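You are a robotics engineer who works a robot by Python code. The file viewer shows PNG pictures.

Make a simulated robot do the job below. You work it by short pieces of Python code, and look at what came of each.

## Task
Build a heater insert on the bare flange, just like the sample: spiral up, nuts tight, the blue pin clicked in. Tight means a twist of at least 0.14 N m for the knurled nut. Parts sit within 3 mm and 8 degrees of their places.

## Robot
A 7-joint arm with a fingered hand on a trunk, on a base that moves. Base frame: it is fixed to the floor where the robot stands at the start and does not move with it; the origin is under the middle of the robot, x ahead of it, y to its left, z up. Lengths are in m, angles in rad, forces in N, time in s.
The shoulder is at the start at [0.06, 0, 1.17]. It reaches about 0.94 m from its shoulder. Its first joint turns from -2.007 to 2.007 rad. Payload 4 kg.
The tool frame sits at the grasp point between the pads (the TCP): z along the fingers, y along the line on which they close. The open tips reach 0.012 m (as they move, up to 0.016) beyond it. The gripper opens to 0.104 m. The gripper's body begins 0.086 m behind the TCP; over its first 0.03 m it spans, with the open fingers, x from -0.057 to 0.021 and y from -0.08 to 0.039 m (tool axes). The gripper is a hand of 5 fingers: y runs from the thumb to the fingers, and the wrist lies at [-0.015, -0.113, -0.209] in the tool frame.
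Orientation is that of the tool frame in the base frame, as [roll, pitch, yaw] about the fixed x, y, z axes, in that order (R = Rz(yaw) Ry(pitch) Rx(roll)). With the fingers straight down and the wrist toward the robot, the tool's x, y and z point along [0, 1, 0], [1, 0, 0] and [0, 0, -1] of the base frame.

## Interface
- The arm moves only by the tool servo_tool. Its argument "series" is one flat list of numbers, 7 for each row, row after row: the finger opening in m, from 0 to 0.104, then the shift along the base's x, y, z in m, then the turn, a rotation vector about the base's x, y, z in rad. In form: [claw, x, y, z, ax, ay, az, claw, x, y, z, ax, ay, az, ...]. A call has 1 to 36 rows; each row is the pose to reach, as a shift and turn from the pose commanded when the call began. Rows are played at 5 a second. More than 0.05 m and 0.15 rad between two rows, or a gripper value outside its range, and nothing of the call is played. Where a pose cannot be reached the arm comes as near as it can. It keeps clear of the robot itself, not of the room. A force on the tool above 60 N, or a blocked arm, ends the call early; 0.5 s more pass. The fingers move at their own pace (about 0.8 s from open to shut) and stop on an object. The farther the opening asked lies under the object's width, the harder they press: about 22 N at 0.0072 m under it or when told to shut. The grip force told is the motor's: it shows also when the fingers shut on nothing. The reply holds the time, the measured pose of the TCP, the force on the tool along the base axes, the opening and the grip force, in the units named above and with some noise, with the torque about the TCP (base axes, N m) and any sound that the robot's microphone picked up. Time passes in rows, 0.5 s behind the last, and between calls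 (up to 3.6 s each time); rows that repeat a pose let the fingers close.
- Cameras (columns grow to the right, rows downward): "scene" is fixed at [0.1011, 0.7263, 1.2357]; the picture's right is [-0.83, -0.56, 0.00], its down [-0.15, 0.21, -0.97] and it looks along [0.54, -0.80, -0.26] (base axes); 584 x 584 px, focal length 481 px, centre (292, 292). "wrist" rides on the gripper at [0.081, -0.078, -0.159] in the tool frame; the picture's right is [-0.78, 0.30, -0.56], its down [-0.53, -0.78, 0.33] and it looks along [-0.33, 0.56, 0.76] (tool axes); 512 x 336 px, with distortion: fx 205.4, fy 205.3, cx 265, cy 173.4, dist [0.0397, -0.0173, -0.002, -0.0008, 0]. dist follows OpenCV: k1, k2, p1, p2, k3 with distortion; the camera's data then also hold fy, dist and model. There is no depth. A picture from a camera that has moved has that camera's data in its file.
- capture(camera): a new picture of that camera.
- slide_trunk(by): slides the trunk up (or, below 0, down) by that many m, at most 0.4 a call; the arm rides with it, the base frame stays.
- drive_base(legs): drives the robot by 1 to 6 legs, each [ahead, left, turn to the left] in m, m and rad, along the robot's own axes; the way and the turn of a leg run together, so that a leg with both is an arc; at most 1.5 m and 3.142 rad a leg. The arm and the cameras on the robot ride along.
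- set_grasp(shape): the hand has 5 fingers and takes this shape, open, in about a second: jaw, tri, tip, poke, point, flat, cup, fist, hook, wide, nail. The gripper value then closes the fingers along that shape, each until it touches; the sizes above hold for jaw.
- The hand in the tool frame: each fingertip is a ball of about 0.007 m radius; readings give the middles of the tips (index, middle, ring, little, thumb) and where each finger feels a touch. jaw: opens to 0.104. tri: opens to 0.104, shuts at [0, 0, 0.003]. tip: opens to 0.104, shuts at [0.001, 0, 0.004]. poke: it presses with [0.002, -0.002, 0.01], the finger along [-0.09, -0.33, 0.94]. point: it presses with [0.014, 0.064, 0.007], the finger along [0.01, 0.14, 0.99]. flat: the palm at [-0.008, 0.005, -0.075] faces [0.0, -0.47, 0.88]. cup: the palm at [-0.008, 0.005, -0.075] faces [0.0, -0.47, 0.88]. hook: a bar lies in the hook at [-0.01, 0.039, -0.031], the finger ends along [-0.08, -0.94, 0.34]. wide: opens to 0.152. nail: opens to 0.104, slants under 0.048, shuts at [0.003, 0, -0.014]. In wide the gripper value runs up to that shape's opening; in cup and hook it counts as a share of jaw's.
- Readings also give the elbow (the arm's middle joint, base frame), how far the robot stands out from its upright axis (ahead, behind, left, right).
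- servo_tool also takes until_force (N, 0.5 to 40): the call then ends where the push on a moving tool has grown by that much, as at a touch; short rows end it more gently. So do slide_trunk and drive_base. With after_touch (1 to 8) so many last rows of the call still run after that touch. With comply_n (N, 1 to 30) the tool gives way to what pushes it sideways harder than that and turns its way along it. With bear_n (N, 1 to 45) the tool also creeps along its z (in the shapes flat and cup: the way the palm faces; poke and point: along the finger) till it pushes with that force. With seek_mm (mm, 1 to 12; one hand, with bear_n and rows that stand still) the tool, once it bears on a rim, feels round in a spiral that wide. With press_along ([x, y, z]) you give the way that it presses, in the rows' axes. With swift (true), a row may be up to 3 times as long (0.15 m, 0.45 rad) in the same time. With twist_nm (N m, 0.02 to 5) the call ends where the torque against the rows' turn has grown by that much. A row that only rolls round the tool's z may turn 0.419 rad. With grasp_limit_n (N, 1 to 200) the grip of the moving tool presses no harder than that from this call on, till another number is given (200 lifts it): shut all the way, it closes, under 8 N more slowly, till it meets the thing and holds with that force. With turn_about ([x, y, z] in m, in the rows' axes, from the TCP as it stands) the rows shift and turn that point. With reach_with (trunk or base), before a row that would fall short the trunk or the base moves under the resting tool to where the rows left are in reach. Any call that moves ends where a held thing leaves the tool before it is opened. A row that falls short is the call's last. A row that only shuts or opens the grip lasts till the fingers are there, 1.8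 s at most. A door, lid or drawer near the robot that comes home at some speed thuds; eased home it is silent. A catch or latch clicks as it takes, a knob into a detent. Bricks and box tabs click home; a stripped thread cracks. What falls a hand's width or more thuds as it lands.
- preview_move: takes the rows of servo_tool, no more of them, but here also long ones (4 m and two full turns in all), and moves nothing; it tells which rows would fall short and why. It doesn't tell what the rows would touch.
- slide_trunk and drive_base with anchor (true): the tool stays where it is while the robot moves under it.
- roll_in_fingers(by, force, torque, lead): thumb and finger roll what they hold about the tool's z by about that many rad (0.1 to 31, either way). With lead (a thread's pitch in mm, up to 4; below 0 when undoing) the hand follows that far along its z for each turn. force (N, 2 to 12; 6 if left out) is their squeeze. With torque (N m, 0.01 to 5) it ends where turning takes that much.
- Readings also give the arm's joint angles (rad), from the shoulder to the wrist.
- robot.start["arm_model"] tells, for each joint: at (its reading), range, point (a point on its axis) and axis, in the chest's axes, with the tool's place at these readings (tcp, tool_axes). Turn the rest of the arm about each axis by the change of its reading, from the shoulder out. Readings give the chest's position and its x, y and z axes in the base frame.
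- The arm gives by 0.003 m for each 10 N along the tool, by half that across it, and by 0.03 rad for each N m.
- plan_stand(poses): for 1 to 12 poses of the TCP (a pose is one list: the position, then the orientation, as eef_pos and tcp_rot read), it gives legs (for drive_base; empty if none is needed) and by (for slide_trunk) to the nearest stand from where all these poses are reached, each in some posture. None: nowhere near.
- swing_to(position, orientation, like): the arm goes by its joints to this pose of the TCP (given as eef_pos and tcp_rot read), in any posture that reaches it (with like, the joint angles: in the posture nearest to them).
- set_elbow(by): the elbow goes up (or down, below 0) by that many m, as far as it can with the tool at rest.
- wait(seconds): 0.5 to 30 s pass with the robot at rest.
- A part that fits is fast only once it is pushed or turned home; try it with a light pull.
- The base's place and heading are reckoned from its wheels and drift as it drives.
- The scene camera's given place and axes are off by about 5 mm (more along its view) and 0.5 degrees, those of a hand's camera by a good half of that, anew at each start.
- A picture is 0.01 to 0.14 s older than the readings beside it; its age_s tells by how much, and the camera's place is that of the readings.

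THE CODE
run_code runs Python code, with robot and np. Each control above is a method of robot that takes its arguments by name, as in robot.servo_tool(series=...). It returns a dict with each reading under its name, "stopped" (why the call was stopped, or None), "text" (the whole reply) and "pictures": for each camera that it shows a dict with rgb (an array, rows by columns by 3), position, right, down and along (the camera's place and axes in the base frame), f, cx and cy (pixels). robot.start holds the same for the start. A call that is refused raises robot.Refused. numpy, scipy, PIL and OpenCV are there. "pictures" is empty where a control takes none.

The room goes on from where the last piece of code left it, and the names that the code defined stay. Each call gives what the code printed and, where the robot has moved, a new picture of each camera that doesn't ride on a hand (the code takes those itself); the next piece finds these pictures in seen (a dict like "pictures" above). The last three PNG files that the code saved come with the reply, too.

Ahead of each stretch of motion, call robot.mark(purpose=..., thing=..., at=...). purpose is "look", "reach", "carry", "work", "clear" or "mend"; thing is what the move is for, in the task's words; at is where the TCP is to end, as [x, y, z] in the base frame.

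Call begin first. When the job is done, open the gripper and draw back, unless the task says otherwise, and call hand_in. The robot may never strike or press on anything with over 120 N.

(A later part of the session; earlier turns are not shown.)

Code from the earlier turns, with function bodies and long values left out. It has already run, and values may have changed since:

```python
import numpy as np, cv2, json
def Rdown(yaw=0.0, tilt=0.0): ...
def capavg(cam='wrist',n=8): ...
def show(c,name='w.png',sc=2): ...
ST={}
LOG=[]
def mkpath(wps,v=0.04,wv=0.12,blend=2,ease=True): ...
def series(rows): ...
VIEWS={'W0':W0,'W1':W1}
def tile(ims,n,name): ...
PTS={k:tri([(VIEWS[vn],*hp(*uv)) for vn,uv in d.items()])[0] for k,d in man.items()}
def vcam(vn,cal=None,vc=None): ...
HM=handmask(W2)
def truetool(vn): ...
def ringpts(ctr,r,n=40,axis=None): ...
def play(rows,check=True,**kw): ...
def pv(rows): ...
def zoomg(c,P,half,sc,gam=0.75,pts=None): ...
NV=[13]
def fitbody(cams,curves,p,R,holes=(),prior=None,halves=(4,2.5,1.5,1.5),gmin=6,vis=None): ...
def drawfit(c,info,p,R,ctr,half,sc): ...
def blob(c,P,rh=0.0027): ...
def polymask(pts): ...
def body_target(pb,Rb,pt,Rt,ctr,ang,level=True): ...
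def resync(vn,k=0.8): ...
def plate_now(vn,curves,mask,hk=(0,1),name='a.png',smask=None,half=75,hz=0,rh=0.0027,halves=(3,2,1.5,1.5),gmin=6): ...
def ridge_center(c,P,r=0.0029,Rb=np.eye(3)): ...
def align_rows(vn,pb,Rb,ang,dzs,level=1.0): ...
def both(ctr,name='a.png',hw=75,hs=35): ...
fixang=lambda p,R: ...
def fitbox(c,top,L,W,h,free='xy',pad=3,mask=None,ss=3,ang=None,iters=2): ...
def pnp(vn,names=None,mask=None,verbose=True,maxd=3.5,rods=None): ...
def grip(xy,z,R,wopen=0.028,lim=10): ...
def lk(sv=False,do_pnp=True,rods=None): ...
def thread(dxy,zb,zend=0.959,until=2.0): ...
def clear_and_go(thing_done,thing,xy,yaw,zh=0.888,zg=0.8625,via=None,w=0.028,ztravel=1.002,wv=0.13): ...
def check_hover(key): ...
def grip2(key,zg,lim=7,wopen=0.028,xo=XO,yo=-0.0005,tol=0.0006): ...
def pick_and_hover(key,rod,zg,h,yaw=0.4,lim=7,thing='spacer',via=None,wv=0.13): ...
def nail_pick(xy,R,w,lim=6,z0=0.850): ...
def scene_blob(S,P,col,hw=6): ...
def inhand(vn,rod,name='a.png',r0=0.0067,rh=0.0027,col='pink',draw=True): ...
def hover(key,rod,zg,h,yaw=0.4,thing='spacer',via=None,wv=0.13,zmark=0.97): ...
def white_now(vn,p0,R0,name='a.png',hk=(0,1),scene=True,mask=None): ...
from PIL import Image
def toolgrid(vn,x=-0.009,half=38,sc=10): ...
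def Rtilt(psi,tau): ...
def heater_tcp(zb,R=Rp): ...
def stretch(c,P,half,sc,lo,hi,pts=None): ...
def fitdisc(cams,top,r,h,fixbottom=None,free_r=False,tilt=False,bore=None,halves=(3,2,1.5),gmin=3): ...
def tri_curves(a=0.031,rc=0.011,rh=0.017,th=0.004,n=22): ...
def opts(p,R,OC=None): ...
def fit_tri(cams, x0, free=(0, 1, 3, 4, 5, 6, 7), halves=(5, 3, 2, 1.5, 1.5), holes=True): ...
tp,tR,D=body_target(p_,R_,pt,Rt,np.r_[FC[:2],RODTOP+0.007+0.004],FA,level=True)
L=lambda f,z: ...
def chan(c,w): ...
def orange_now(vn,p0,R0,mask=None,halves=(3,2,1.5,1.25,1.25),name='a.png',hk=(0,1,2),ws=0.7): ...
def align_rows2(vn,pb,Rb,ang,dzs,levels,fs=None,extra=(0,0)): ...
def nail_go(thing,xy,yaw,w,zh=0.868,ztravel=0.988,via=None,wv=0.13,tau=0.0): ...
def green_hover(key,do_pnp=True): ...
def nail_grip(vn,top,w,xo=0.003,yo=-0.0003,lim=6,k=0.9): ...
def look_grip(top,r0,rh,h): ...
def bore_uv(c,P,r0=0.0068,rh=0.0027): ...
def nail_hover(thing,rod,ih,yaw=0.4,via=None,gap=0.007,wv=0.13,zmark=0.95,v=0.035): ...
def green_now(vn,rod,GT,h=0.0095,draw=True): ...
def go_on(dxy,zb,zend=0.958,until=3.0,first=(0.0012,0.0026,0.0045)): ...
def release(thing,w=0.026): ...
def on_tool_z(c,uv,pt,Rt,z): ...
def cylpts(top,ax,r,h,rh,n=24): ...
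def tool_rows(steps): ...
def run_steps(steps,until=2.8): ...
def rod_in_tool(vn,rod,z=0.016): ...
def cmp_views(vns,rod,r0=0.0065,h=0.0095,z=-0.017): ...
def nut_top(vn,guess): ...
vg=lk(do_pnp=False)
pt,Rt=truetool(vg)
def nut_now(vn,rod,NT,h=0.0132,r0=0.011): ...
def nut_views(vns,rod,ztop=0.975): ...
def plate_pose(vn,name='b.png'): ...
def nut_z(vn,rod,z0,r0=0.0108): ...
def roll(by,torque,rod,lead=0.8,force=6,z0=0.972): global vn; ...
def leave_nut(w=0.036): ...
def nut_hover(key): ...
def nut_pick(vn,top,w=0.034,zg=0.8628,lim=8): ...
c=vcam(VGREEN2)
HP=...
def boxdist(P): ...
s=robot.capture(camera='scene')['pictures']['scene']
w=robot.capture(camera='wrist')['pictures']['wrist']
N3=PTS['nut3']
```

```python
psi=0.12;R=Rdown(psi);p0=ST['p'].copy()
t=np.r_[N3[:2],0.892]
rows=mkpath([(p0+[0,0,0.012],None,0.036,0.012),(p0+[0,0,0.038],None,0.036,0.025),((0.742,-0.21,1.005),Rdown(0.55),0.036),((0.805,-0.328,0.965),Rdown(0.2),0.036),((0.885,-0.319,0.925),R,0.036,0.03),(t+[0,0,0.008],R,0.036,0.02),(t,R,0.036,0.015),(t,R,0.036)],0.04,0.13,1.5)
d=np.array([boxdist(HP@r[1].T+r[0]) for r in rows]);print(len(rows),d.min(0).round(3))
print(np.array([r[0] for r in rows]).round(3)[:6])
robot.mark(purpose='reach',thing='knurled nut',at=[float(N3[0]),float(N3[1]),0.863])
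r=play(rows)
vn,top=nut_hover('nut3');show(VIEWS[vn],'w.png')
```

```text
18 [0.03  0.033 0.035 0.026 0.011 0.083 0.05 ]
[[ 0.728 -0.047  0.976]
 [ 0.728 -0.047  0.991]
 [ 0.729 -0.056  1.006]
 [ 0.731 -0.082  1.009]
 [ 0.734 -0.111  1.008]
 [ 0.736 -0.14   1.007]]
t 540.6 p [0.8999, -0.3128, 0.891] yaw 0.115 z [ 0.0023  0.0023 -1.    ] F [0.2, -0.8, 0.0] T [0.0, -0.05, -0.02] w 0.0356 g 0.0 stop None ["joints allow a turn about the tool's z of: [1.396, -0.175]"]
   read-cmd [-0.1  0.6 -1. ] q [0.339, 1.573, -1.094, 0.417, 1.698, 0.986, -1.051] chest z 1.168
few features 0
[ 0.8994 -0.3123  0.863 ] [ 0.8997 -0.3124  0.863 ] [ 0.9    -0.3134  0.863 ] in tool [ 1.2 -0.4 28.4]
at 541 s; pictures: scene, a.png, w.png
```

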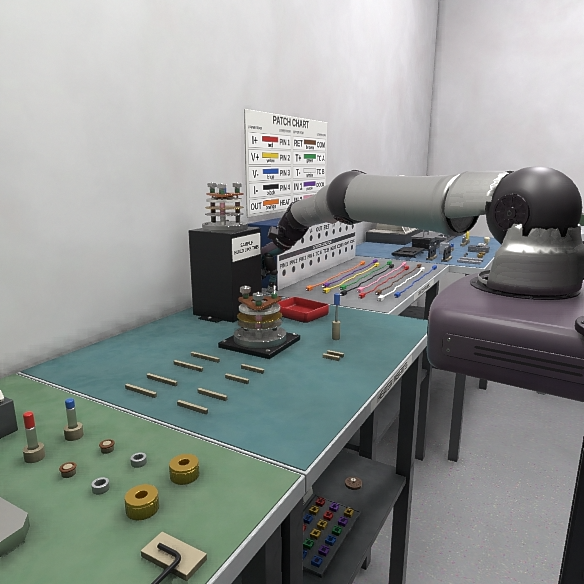

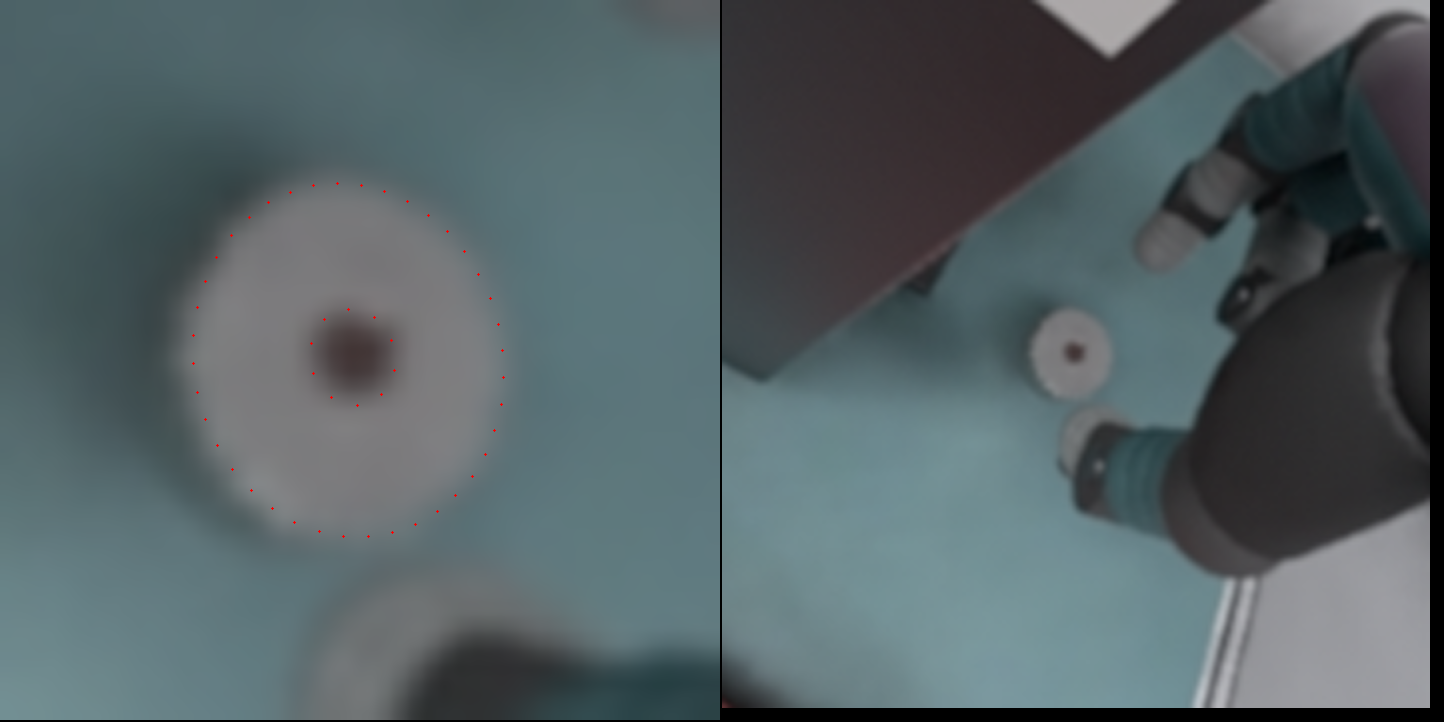

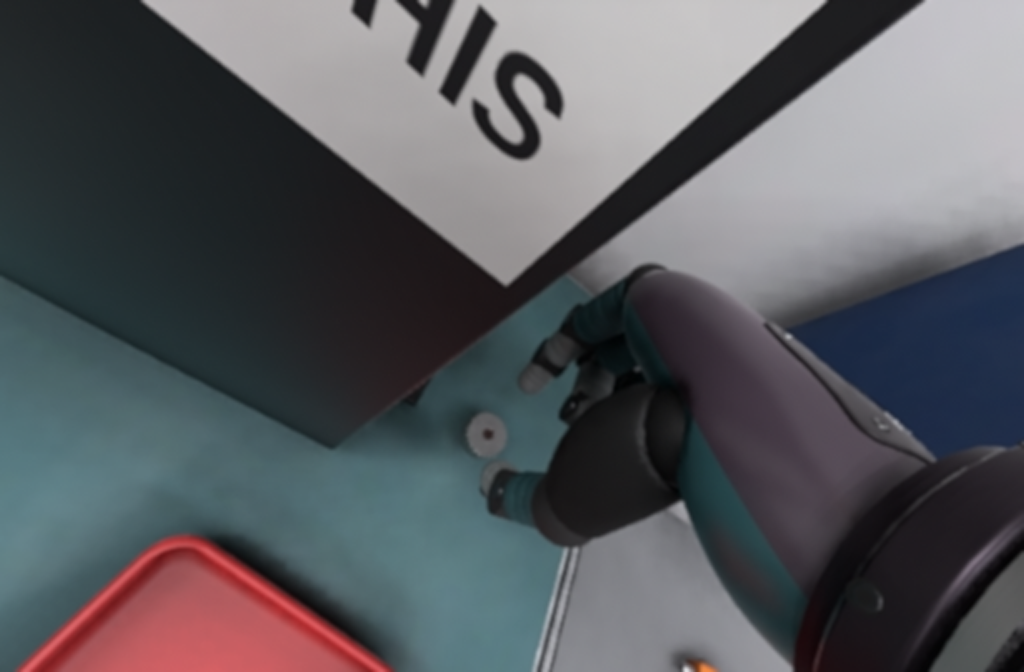

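```python
NT=nut_pick(vn,top,zg=0.8631)
vg='W%d'%NV[0];c=vcam(vg);pt,Rt=truetool(vg);tp=pt+Rt@NT
tile([zoomg(c,tp,22,16,pts=np.vstack([ringpts(tp,0.011),ringpts(tp,0.003,10)])),zoomg(c,tp,88,4)],2,'a.png')
```

```text
t 541.7 p [0.8995, -0.3136, 0.8626] yaw 0.115 z [ 0.0023  0.0023 -1.    ] F [0.5, 0.5, 1.3] T [0.01, 0.04, -0.02] w 0.0337 g 0.0 stop None ['touch: [[0.0025, 0.0251, 0.0135], -, -, -, -]', "joints allow a turn about the tool's z of: [1.396, 0.0]"]
   read-cmd [-0.5 -0.7 -0.5] q [0.361, 1.623, -1.075, 0.367, 1.691, 0.948, -1.049] chest z 1.168
Traceback (most recent call last):
  File "code200", line 2, in <module>
    NT=nut_pick(vn,top,zg=0.8631)
  File "code190", line 3, in nut_pick
    r=play(mkpath([(t+[0,0,0.016],R,w,0.02),(t,R,w,0.010)],blend=1));assert r.get('touch') is None
                                                                            ^^^^^^^^^^^^^^^^^^^^^^
AssertionError
at 542 s; pictures: scene
```

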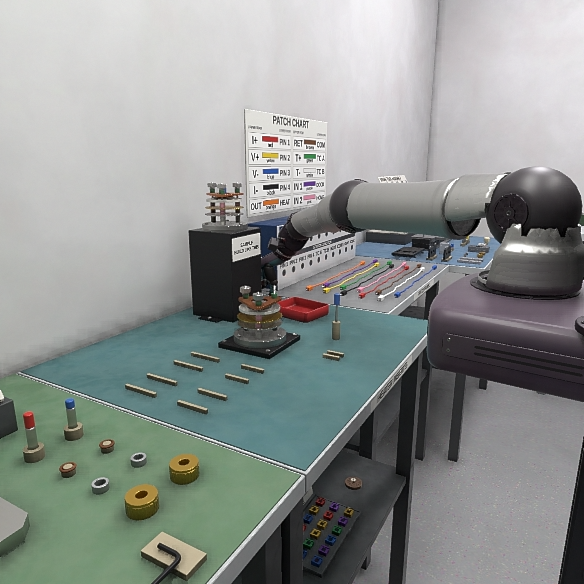

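```python
v1=lk(do_pnp=False);pt,Rt=truetool(v1);f,b=nut_top(v1,top);e=Rt.T@((f['top']+b['top'])/2-pt);print('before shutting',(e*1e3).round(1),f['uv'],b['uv'])
c=vcam(v1);tp=pt+Rt@e
tile([zoomg(c,tp,22,16,pts=np.vstack([ringpts(tp,0.011),ringpts(tp,0.003,10)])),zoomg(c,tp,88,4)],2,'a.png');print(ST['p'],ST['r']['fingertips'])
```

```text
before shutting [ 1.3 -0.6 -0.4] [258.5698 211.6203] [258.7298 211.2651]
[ 0.9    -0.3129  0.8631] [[-0.0002, 0.0241, 0.0034], [-0.0086, -0.004, -0.0464], [-0.0251, -0.0077, -0.0555], [-0.0363, -0.0075, -0.0617], [0.0001, -0.0242, 0.0025]]
at 542 s; pictures: a.png
```

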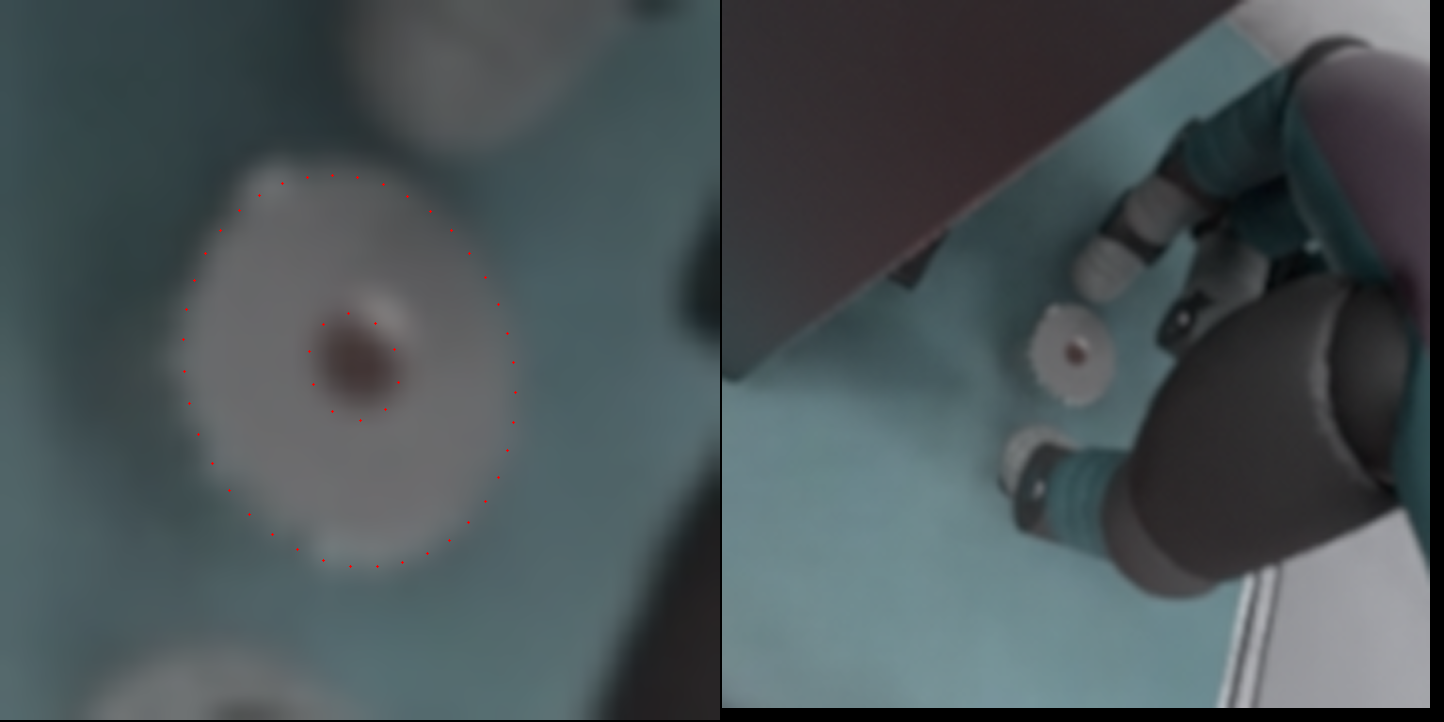

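```python
R=ST['R'];t=ST['p']+R[:,0]*0.0009+[0,0,0.0009]
r=play([(t,R,0.034),(t,R,0.0)],grasp_limit_n=8);print(r['fingertips'],r.get('touch'))
vg=lk(do_pnp=False);pt,Rt=truetool(vg);f,b=nut_top(vg,top);NT=Rt.T@((f['top']+b['top'])/2-pt);print('in tool',NT*1e3,f['uv'],b['uv'])
c=vcam(vg);tp=pt+Rt@NT
tile([zoomg(c,tp,22,16,pts=np.vstack([ringpts(tp,0.011),ringpts(tp,0.003,10)])),zoomg(c,tp,88,4)],2,'a.png')
```

```text
t 543.5 p [0.8997, -0.3132, 0.8634] yaw 0.115 z [ 0.0023  0.0023 -1.    ] F [0.4, 0.1, -0.5] T [-0.02, 0.02, 0.01] w 0.0165 g 8.1 stop None ['touch: [[0.0, 0.008, 0.005], -, -, -, [0.0012, -0.0129, 0.0025]]', "joints allow a turn about the tool's z of: [1.396, 0.0]"]
   read-cmd [-0.2 -1.2 -0.6] q [0.354, 1.618, -1.073, 0.38, 1.693, 0.948, -1.056] chest z 1.168
[[0.0008, 0.0128, 0.0049], [-0.0076, -0.0045, -0.0528], [-0.0248, -0.0068, -0.0602], [-0.0369, -0.0087, -0.0668], [0.0003, -0.0174, 0.0025]] [[0.0, 0.008, 0.005], None, None, None, [0.0012, -0.0129, 0.0025]]
in tool [-0.5411 -1.7697  0.6548] [259.1686 213.8052] [259.3251 213.7123]
at 543 s; pictures: scene, a.png
```

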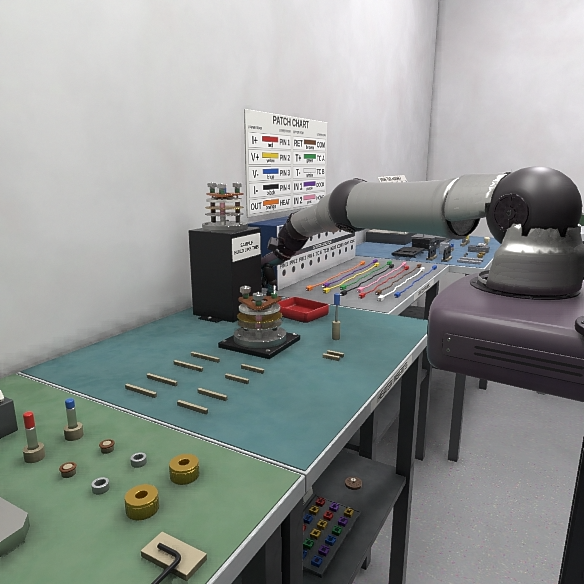

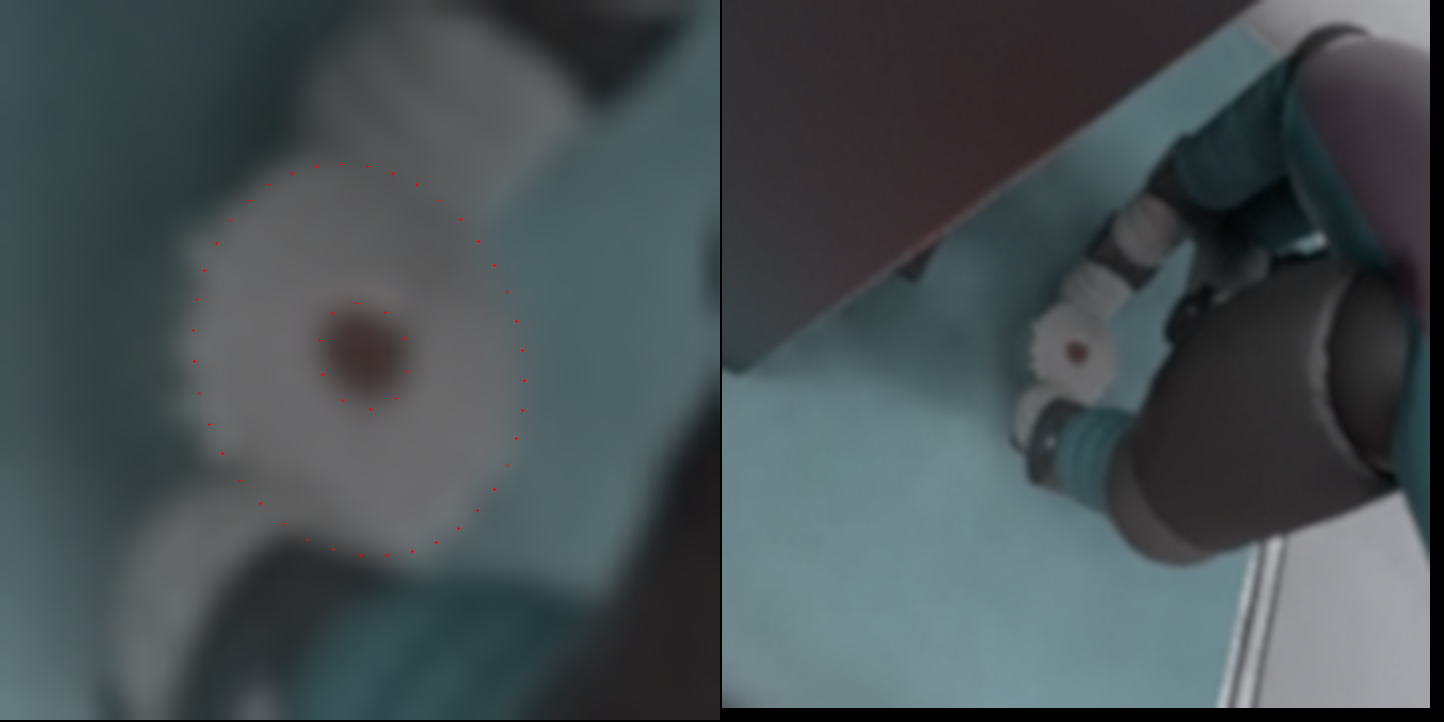

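```python
for l in LOG[-45:]:
    if l.get('shape')=='tip' and l['eef_pos'][2]<1.0: print(l['time_s'],l['eef_pos'],l['gripper_width'],l['grasp_force'],l['fingertips'][0],l['fingertips'][4],l['wrist_force'],l['wrist_torque'],l['stopped'],l.get('fingers rolled'))
for z in [-0.001,-0.0005,0,0.0005]: print(z,on_tool_z(c,(f['uv']+b['uv'])/2,pt,Rt,z)*1e3)
```

```text
346.6 [0.6838, 0.1291, 0.8905] 0.0393 0.1 [0.001, 0.0256, 0.004] [0.0001, -0.0263, 0.0029] [0.5, 0.2, 0.4] [0.02, -0.03, 0.01] None None
348.4 [0.6837, 0.1306, 0.8626] 0.0348 0.1 [0.0, 0.0248, 0.0039] [-0.0002, -0.025, 0.0027] [-0.7, 0.4, 0.0] [-0.01, 0.01, -0.03] None None
349.8 [0.6839, 0.1306, 0.8625] 0.0179 8.0 [0.001, 0.0149, 0.0031] [-0.0001, -0.015, 0.0025] [-0.4, 0.4, -0.3] [0.0, -0.01, -0.01] None None
352.7 [0.6871, -0.0243, 0.9962] 0.0161 7.9 [0.001, 0.0143, 0.0041] [-0.0001, -0.015, 0.0025] [-0.3, -0.2, -0.6] [-0.01, 0.0, -0.01] None None
353.4 [0.6874, -0.0248, 0.9911] 0.0161 8.1 [0.001, 0.0143, 0.0041] [-0.0001, -0.015, 0.0025] [0.3, -1.3, -0.9] [0.03, 0.01, 0.01] None None
355.4 [0.6879, -0.0244, 0.9811] 0.0161 8.1 [0.001, 0.0143, 0.0041] [-0.0001, -0.015, 0.0025] [-0.9, 0.0, -0.6] [0.05, 0.0, -0.01] None None
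357.6 [0.6874, -0.0246, 0.974] 0.0164 7.8 [0.0, 0.014, 0.0038] [-0.0001, -0.015, 0.0025] [-0.9, -0.6, 0.2] [-0.02, -0.02, -0.03] stopped in row 8: the force on the tool changed by as much as was asked; the commanded pose now lies on the row's line, as far along as the tool got None
376.1 [0.6881, -0.0234, 0.9719] 0.0236 0.1 [0.0061, 0.0172, 0.0039] [-0.0058, -0.0192, 0.0025] [-0.7, 0.2, -0.2] [0.0, -0.01, -0.02] None 6.266
396.8 [0.6876, -0.0242, 0.9722] 0.0233 0.1 [0.0061, 0.0185, 0.0037] [-0.0047, -0.0197, 0.0031] [-0.1, -0.4, 0.9] [0.04, 0.03, 0.01] None 6.283
419.7 [0.6878, -0.0236, 0.9712] 0.0169 0.0 [0.0081, 0.017, 0.0044] [-0.0079, -0.0175, 0.0036] [0.6, 0.6, -0.6] [0.02, 0.02, 0.02] the twist at the wrist rose to the torque asked for 6.37
420.8 [0.6877, -0.0243, 0.9766] 0.0321 0.1 [-0.0005, 0.0253, 0.0039] [-0.0003, -0.0261, 0.003] [0.2, -0.5, -0.6] [0.01, 0.02, -0.03] None None
423.4 [0.6723, 0.1818, 0.8882] 0.0319 0.2 [0.0003, 0.0239, 0.0033] [-0.0001, -0.0252, 0.0031] [-0.4, 0.8, -0.3] [0.04, 0.02, -0.01] None None
424.5 [0.6736, 0.1831, 0.8626] 0.0319 0.1 [0.0003, 0.0239, 0.0033] [-0.0001, -0.0252, 0.0031] [-0.5, -0.5, -0.1] [0.04, 0.04, 0.01] None None
425.5 [0.6734, 0.1827, 0.8625] 0.015 7.7 [0.0002, 0.014, 0.0044] [-0.0003, -0.0176, 0.0033] [0.7, -0.3, 0.6] [0.03, 0.0, 0.02] None None
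428.6 [0.744, -0.0519, 0.9941] 0.0146 8.1 [0.0002, 0.014, 0.0044] [0.0012, -0.0158, 0.003] [0.3, -0.2, 0.0] [-0.01, -0.01, -0.01] None None
431.9 [0.7443, -0.0519, 0.9738] 0.015 7.6 [0.0002, 0.014, 0.0044] [0.0009, -0.016, 0.0025] [-0.1, 0.6, 0.4] [0.03, 0.01, 0.01] stopped in row 13: the force on the tool changed by as much as was asked; the commanded pose now lies on the row's line, as far along as the tool got None
475.7 [0.7441, -0.0512, 0.971] 0.0231 0.2 [0.0045, 0.0191, 0.0036] [-0.0044, -0.0185, 0.0034] [-0.3, 0.4, 0.3] [0.03, 0.0, 0.01] None 16.022
535.9 [0.7281, -0.0467, 0.9717] 0.0354 0.0 [0.0001, 0.0257, 0.0041] [0.0005, -0.0254, 0.0032] [0.3, 0.3, -0.5] [-0.01, -0.05, -0.01] it turns too hard, or the strokes slip, at about 0.08 N m 5.847
535.9 [0.7281, -0.0467, 0.9717] 0.0354 0.0 [0.0001, 0.0257, 0.0041] [0.0005, -0.0254, 0.0032] [0.3, 0.3, -0.5] [-0.01, -0.05, -0.01] it turns too hard, or the strokes slip, at about 0.08 N m 5.847
540.6 [0.8999, -0.3128, 0.891] 0.0356 0.0 [-0.0001, 0.0254, 0.0043] [0.0005, -0.0254, 0.0032] [0.2, -0.8, 0.0] [0.0, -0.05, -0.02] None None
541.7 [0.8995, -0.3136, 0.8626] 0.0337 0.0 [-0.0002, 0.0241, 0.0034] [0.0001, -0.0242, 0.0025] [0.5, 0.5, 1.3] [0.01, 0.04, -0.02] None None
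543.5 [0.8997, -0.3132, 0.8634] 0.0165 8.1 [0.0008, 0.0128, 0.0049] [0.0003, -0.0174, 0.0025] [0.4, 0.1, -0.5] [-0.02, 0.02, 0.01] None None
-0.001 [ 0.278  -2.5383 -1.    ]
-0.0005 [ 0.0305 -2.3061 -0.5   ]
0 [-0.217  -2.0738  0.    ]
0.0005 [-0.4644 -1.8416  0.5   ]
at 543 s; pictures: none, as the robot has not moved
```

```python
NT=np.array([0.0001,-0.0021,-0.0004]);IH=NT+[0,0,0.0132]
rows=nail_hover('knurled nut','R',IH,yaw=0.6,via=[((0.875,-0.322,0.925),Rdown(0.14),0.0,0.03),((0.805,-0.325,0.968),Rdown(0.22),0.0),((0.728,-0.19,1.008),Rdown(0.55),0.0),((0.70,-0.115,1.008),Rdown(0.6),0.0,0.03)],gap=0.004,zmark=0.974)
d=np.array([boxdist(HP@r[1].T+r[0]) for r in rows]);print(len(rows),d.min(0).round(3));print(np.array([r[0] for r in rows]).round(4)[-7:])
r=play(rows)
vn=lk(do_pnp=False);pnp(vn,mask=HM);VIEWS[vn]['S']=capavg('scene',24);print(nut_now(vn,'R',NT),r['fingertips'])
```

```text
17 [0.03  0.032 0.034 0.026 0.011 0.082 0.055]
[[ 0.7365 -0.2046  1.0034]
 [ 0.7229 -0.1759  1.0077]
 [ 0.7123 -0.1479  1.008 ]
 [ 0.7032 -0.1191  1.0069]
 [ 0.6982 -0.0954  1.0014]
 [ 0.6944 -0.0869  0.9953]
 [ 0.6933 -0.0857  0.9938]]
t 548.0 p [0.6934, -0.0873, 0.9923] yaw 0.598 z [-0.0016  0.0013 -1.    ] F [0.1, 0.2, -0.4] T [0.0, 0.01, 0.02] w 0.0165 g 8.8 stop None ['touch: [[0.001, 0.0078, 0.0039], -, -, -, [0.0003, -0.0118, 0.0031]]', "joints allow a turn about the tool's z of: [4.189, -1.745]"]
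   read-cmd [ 0.1 -1.6 -1.5] q [-0.415, 1.014, -1.169, 1.77, 1.712, 1.304, -1.957] chest z 1.1679
W132 n 8 med 0.07 bad [] rods [] true [ 0.6937 -0.0866  0.9933] -read [0.3 0.7 1. ] -cmd [ 0.4 -1.  -0.5] [ 1.   2.1 -1.3]
W132 in hand [ 0.48 -2.12 -0.4 ] [ 0.66 -2.11 -0.4 ] [258.86 213.36] [258.7  213.25] to rod [-0.08  0.58] underside 0.9805
rod in tool [ 1.09 -1.85  5.  ]
(array([-0.0001,  0.0006]), np.float64(0.9804671009723578)) [[0.0008, 0.0128, 0.0049], [-0.0078, -0.0021, -0.0588], [-0.0252, -0.0051, -0.0649], [-0.0365, -0.0046, -0.0713], [0.001, -0.0189, 0.0026]]
at 548 s; pictures: scene, a.png
```

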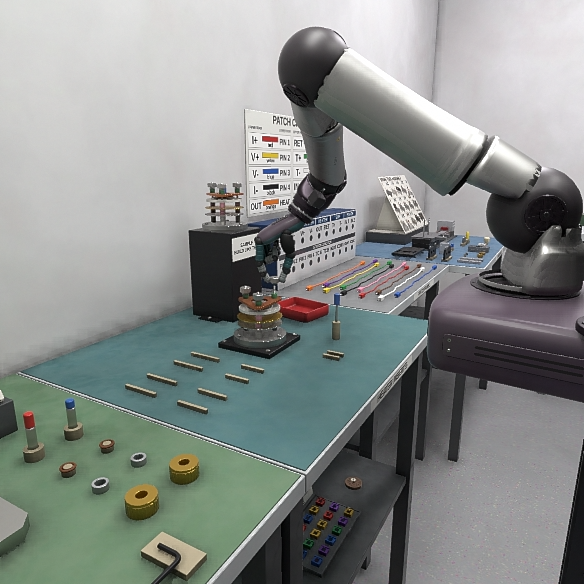

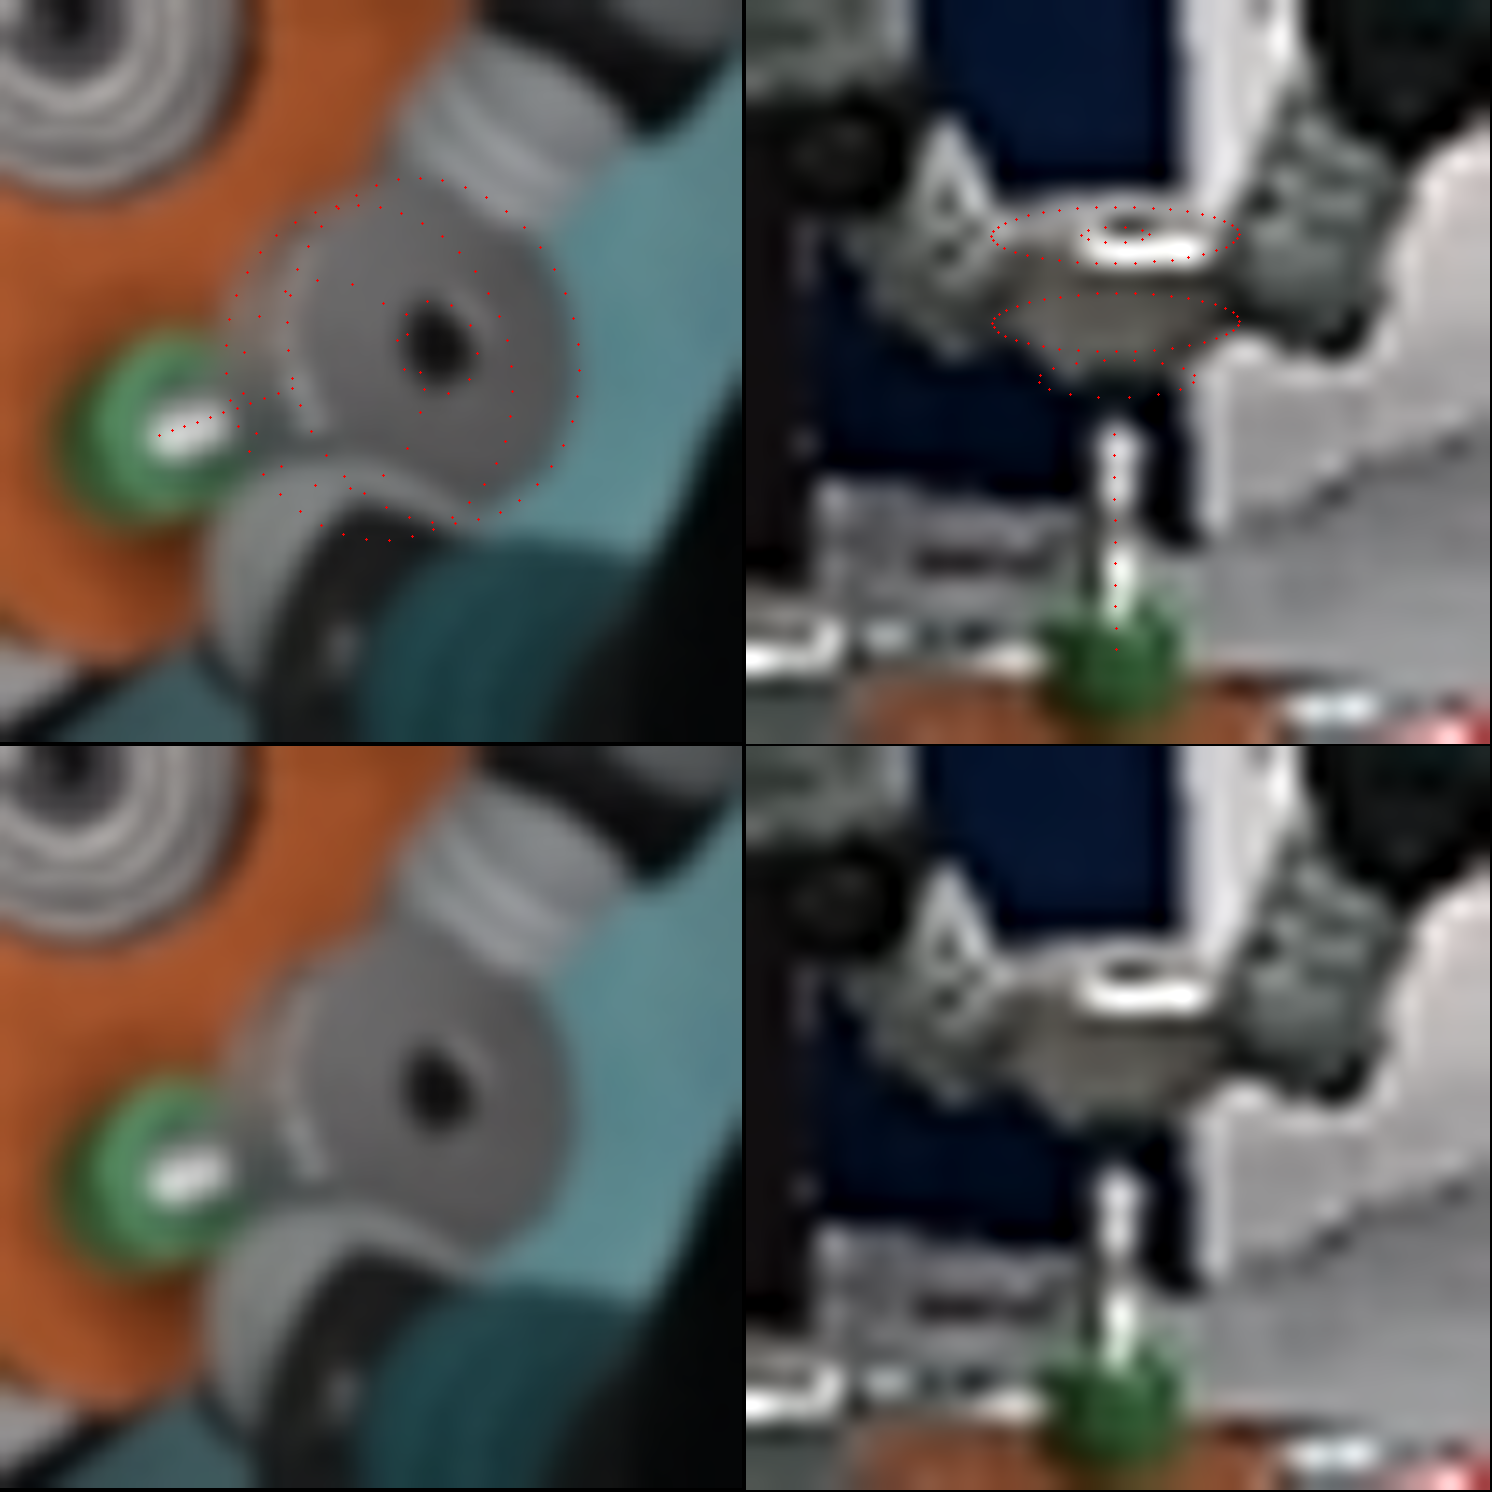

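```python
resync(vn)
ok=run_steps([(0.35,0.25,z) for z in [-2,-4,-5.3,-6.5,-7.8,-9.3,-12,-15,-17.5,-19,-20.3,-21.6,-23]])
vn='W%d'%NV[0];pnp(vn,mask=HM);VIEWS[vn]['S']=capavg('scene',24);print(nut_now(vn,'R',NT))
```

```text
t 551.0 p [0.6921, -0.0867, 0.9752] yaw 0.598 z [-0.0016  0.0013 -1.    ] F [0.4, 0.9, -0.5] T [0.01, 0.02, 0.01] w 0.0165 g 8.0 stop stopped in row 13: the force on the tool changed by as much as was asked; the commanded pose now lies on the row's line, as far along as the tool got ['touch: [[0.0007, 0.0089, 0.0038], -, -, -, [0.0008, -0.0125, 0.0022]]', "joints allow a turn about the tool's z of: [4.189, -1.745]", "stopped in row 13: the force on the tool changed by as much as was asked; the commanded pose now lies on the row's line, as far along as the tool got"]
   read-cmd [0. 0. 0.] q [-0.4, 1.038, -1.131, 1.775, 1.744, 1.283, -1.988] chest z 1.1679
STOPPED after 18.2 mm
[[0.0008, 0.0128, 0.0049], [-0.0078, -0.0021, -0.0588], [-0.0252, -0.0051, -0.0649], [-0.0365, -0.0046, -0.0713], [0.0013, -0.0168, 0.0024]]
W133 n 8 med 0.09 bad [] rods [] true [ 0.6935 -0.0861  0.9746] -read [ 1.4  0.6 -0.6] -cmd [-0.1 -0.1 -0.6] [ 0.2  0.5 -1.9]
W133 in hand [-1.22 -0.84 -0.4 ] [-0.31 -0.44 -0.4 ] [260.78 212.98] [260.13 212.12] to rod [-1.88  0.38] underside 0.9618
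rod in tool [ 0.6  -1.98  5.  ]
(array([-0.0019,  0.0004]), np.float64(0.961772127100093))
at 551 s; pictures: scene, a.png
```

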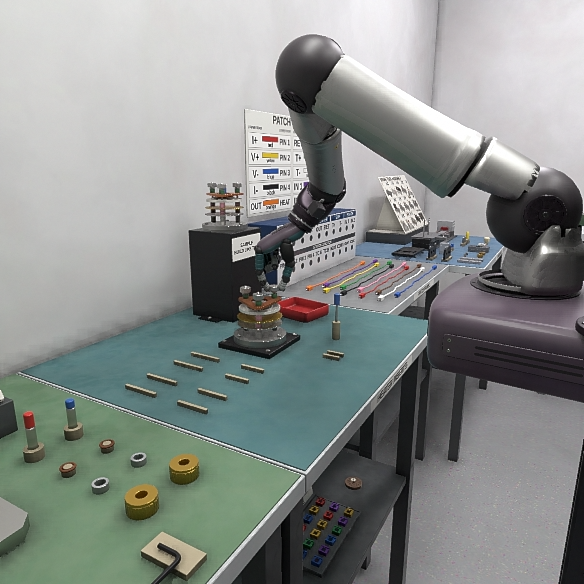

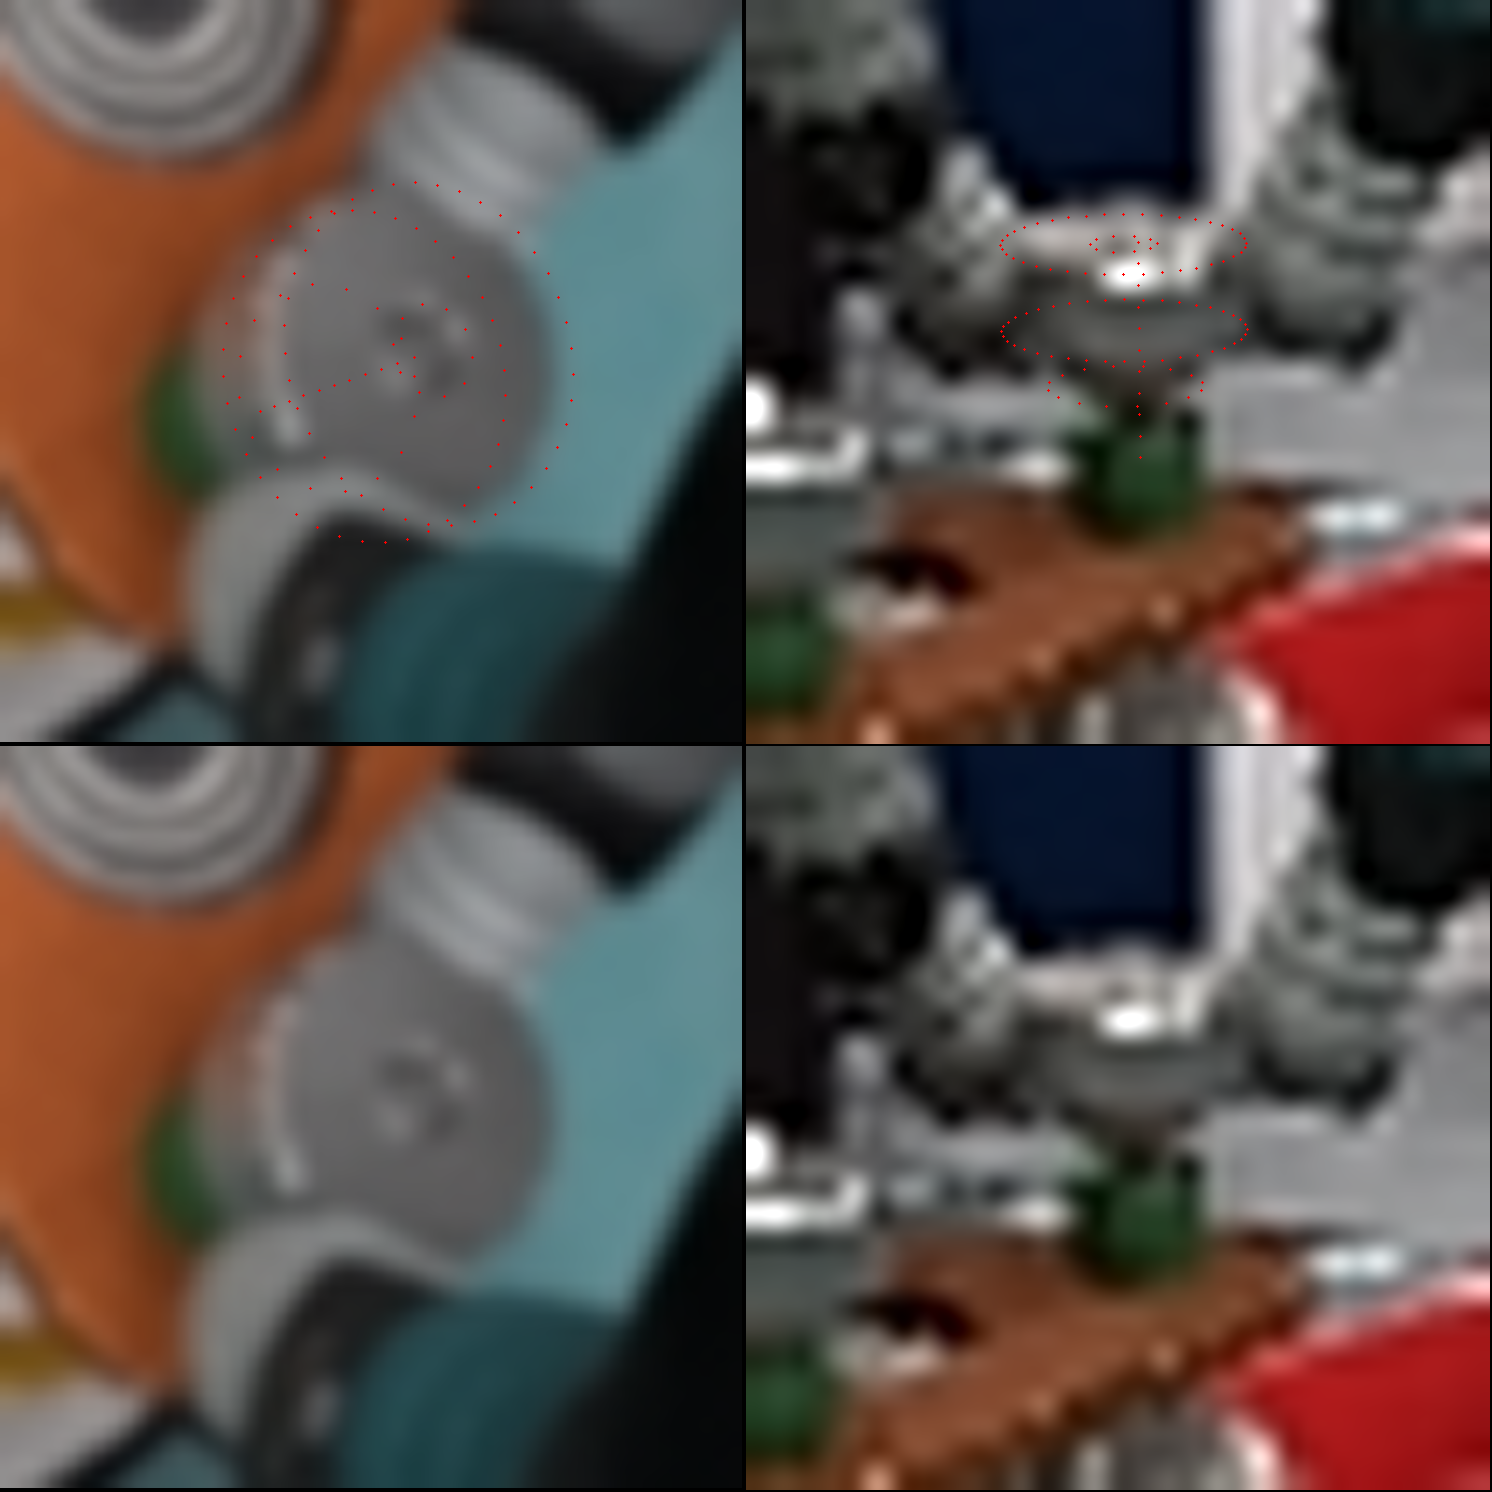

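```python
robot.mark(purpose='work',thing='knurled nut',at=[float(ST['p'][0]),float(ST['p'][1]),0.9715])
r=roll(21,0.035,'R',lead=1.0)
rod_in_tool(vn,'R',-0.004)
```

```text
['time_s: 602.6', 'eef_pos: [0.6941, -0.0864, 0.9708]', 'wrist_force: [-0.7, 0.1, 0.3]', 'wrist_torque: [-0.02, 0.01, 0.0]', 'gripper_width: 0.0242', 'grasp_force: 0.1', 'fingers rolled: 20.473', 'strokes: 26', 'stopped: the twist at the wrist rose to the torque asked for'] the twist at the wrist rose to the torque asked for
W134 n 8 med 0.13 bad [] rods [] true [ 0.6935 -0.0867  0.971 ] -read [-0.6 -0.3  0.2] -cmd [-0.1 -0.7  0.2] [ 0.5  0.9 -1.9]
W134 nut top z 0.9724 13 sd 0.25
rod in tool [ 1.02 -1.65  4.  ]
at 603 s; pictures: scene, a.png, b.png
```

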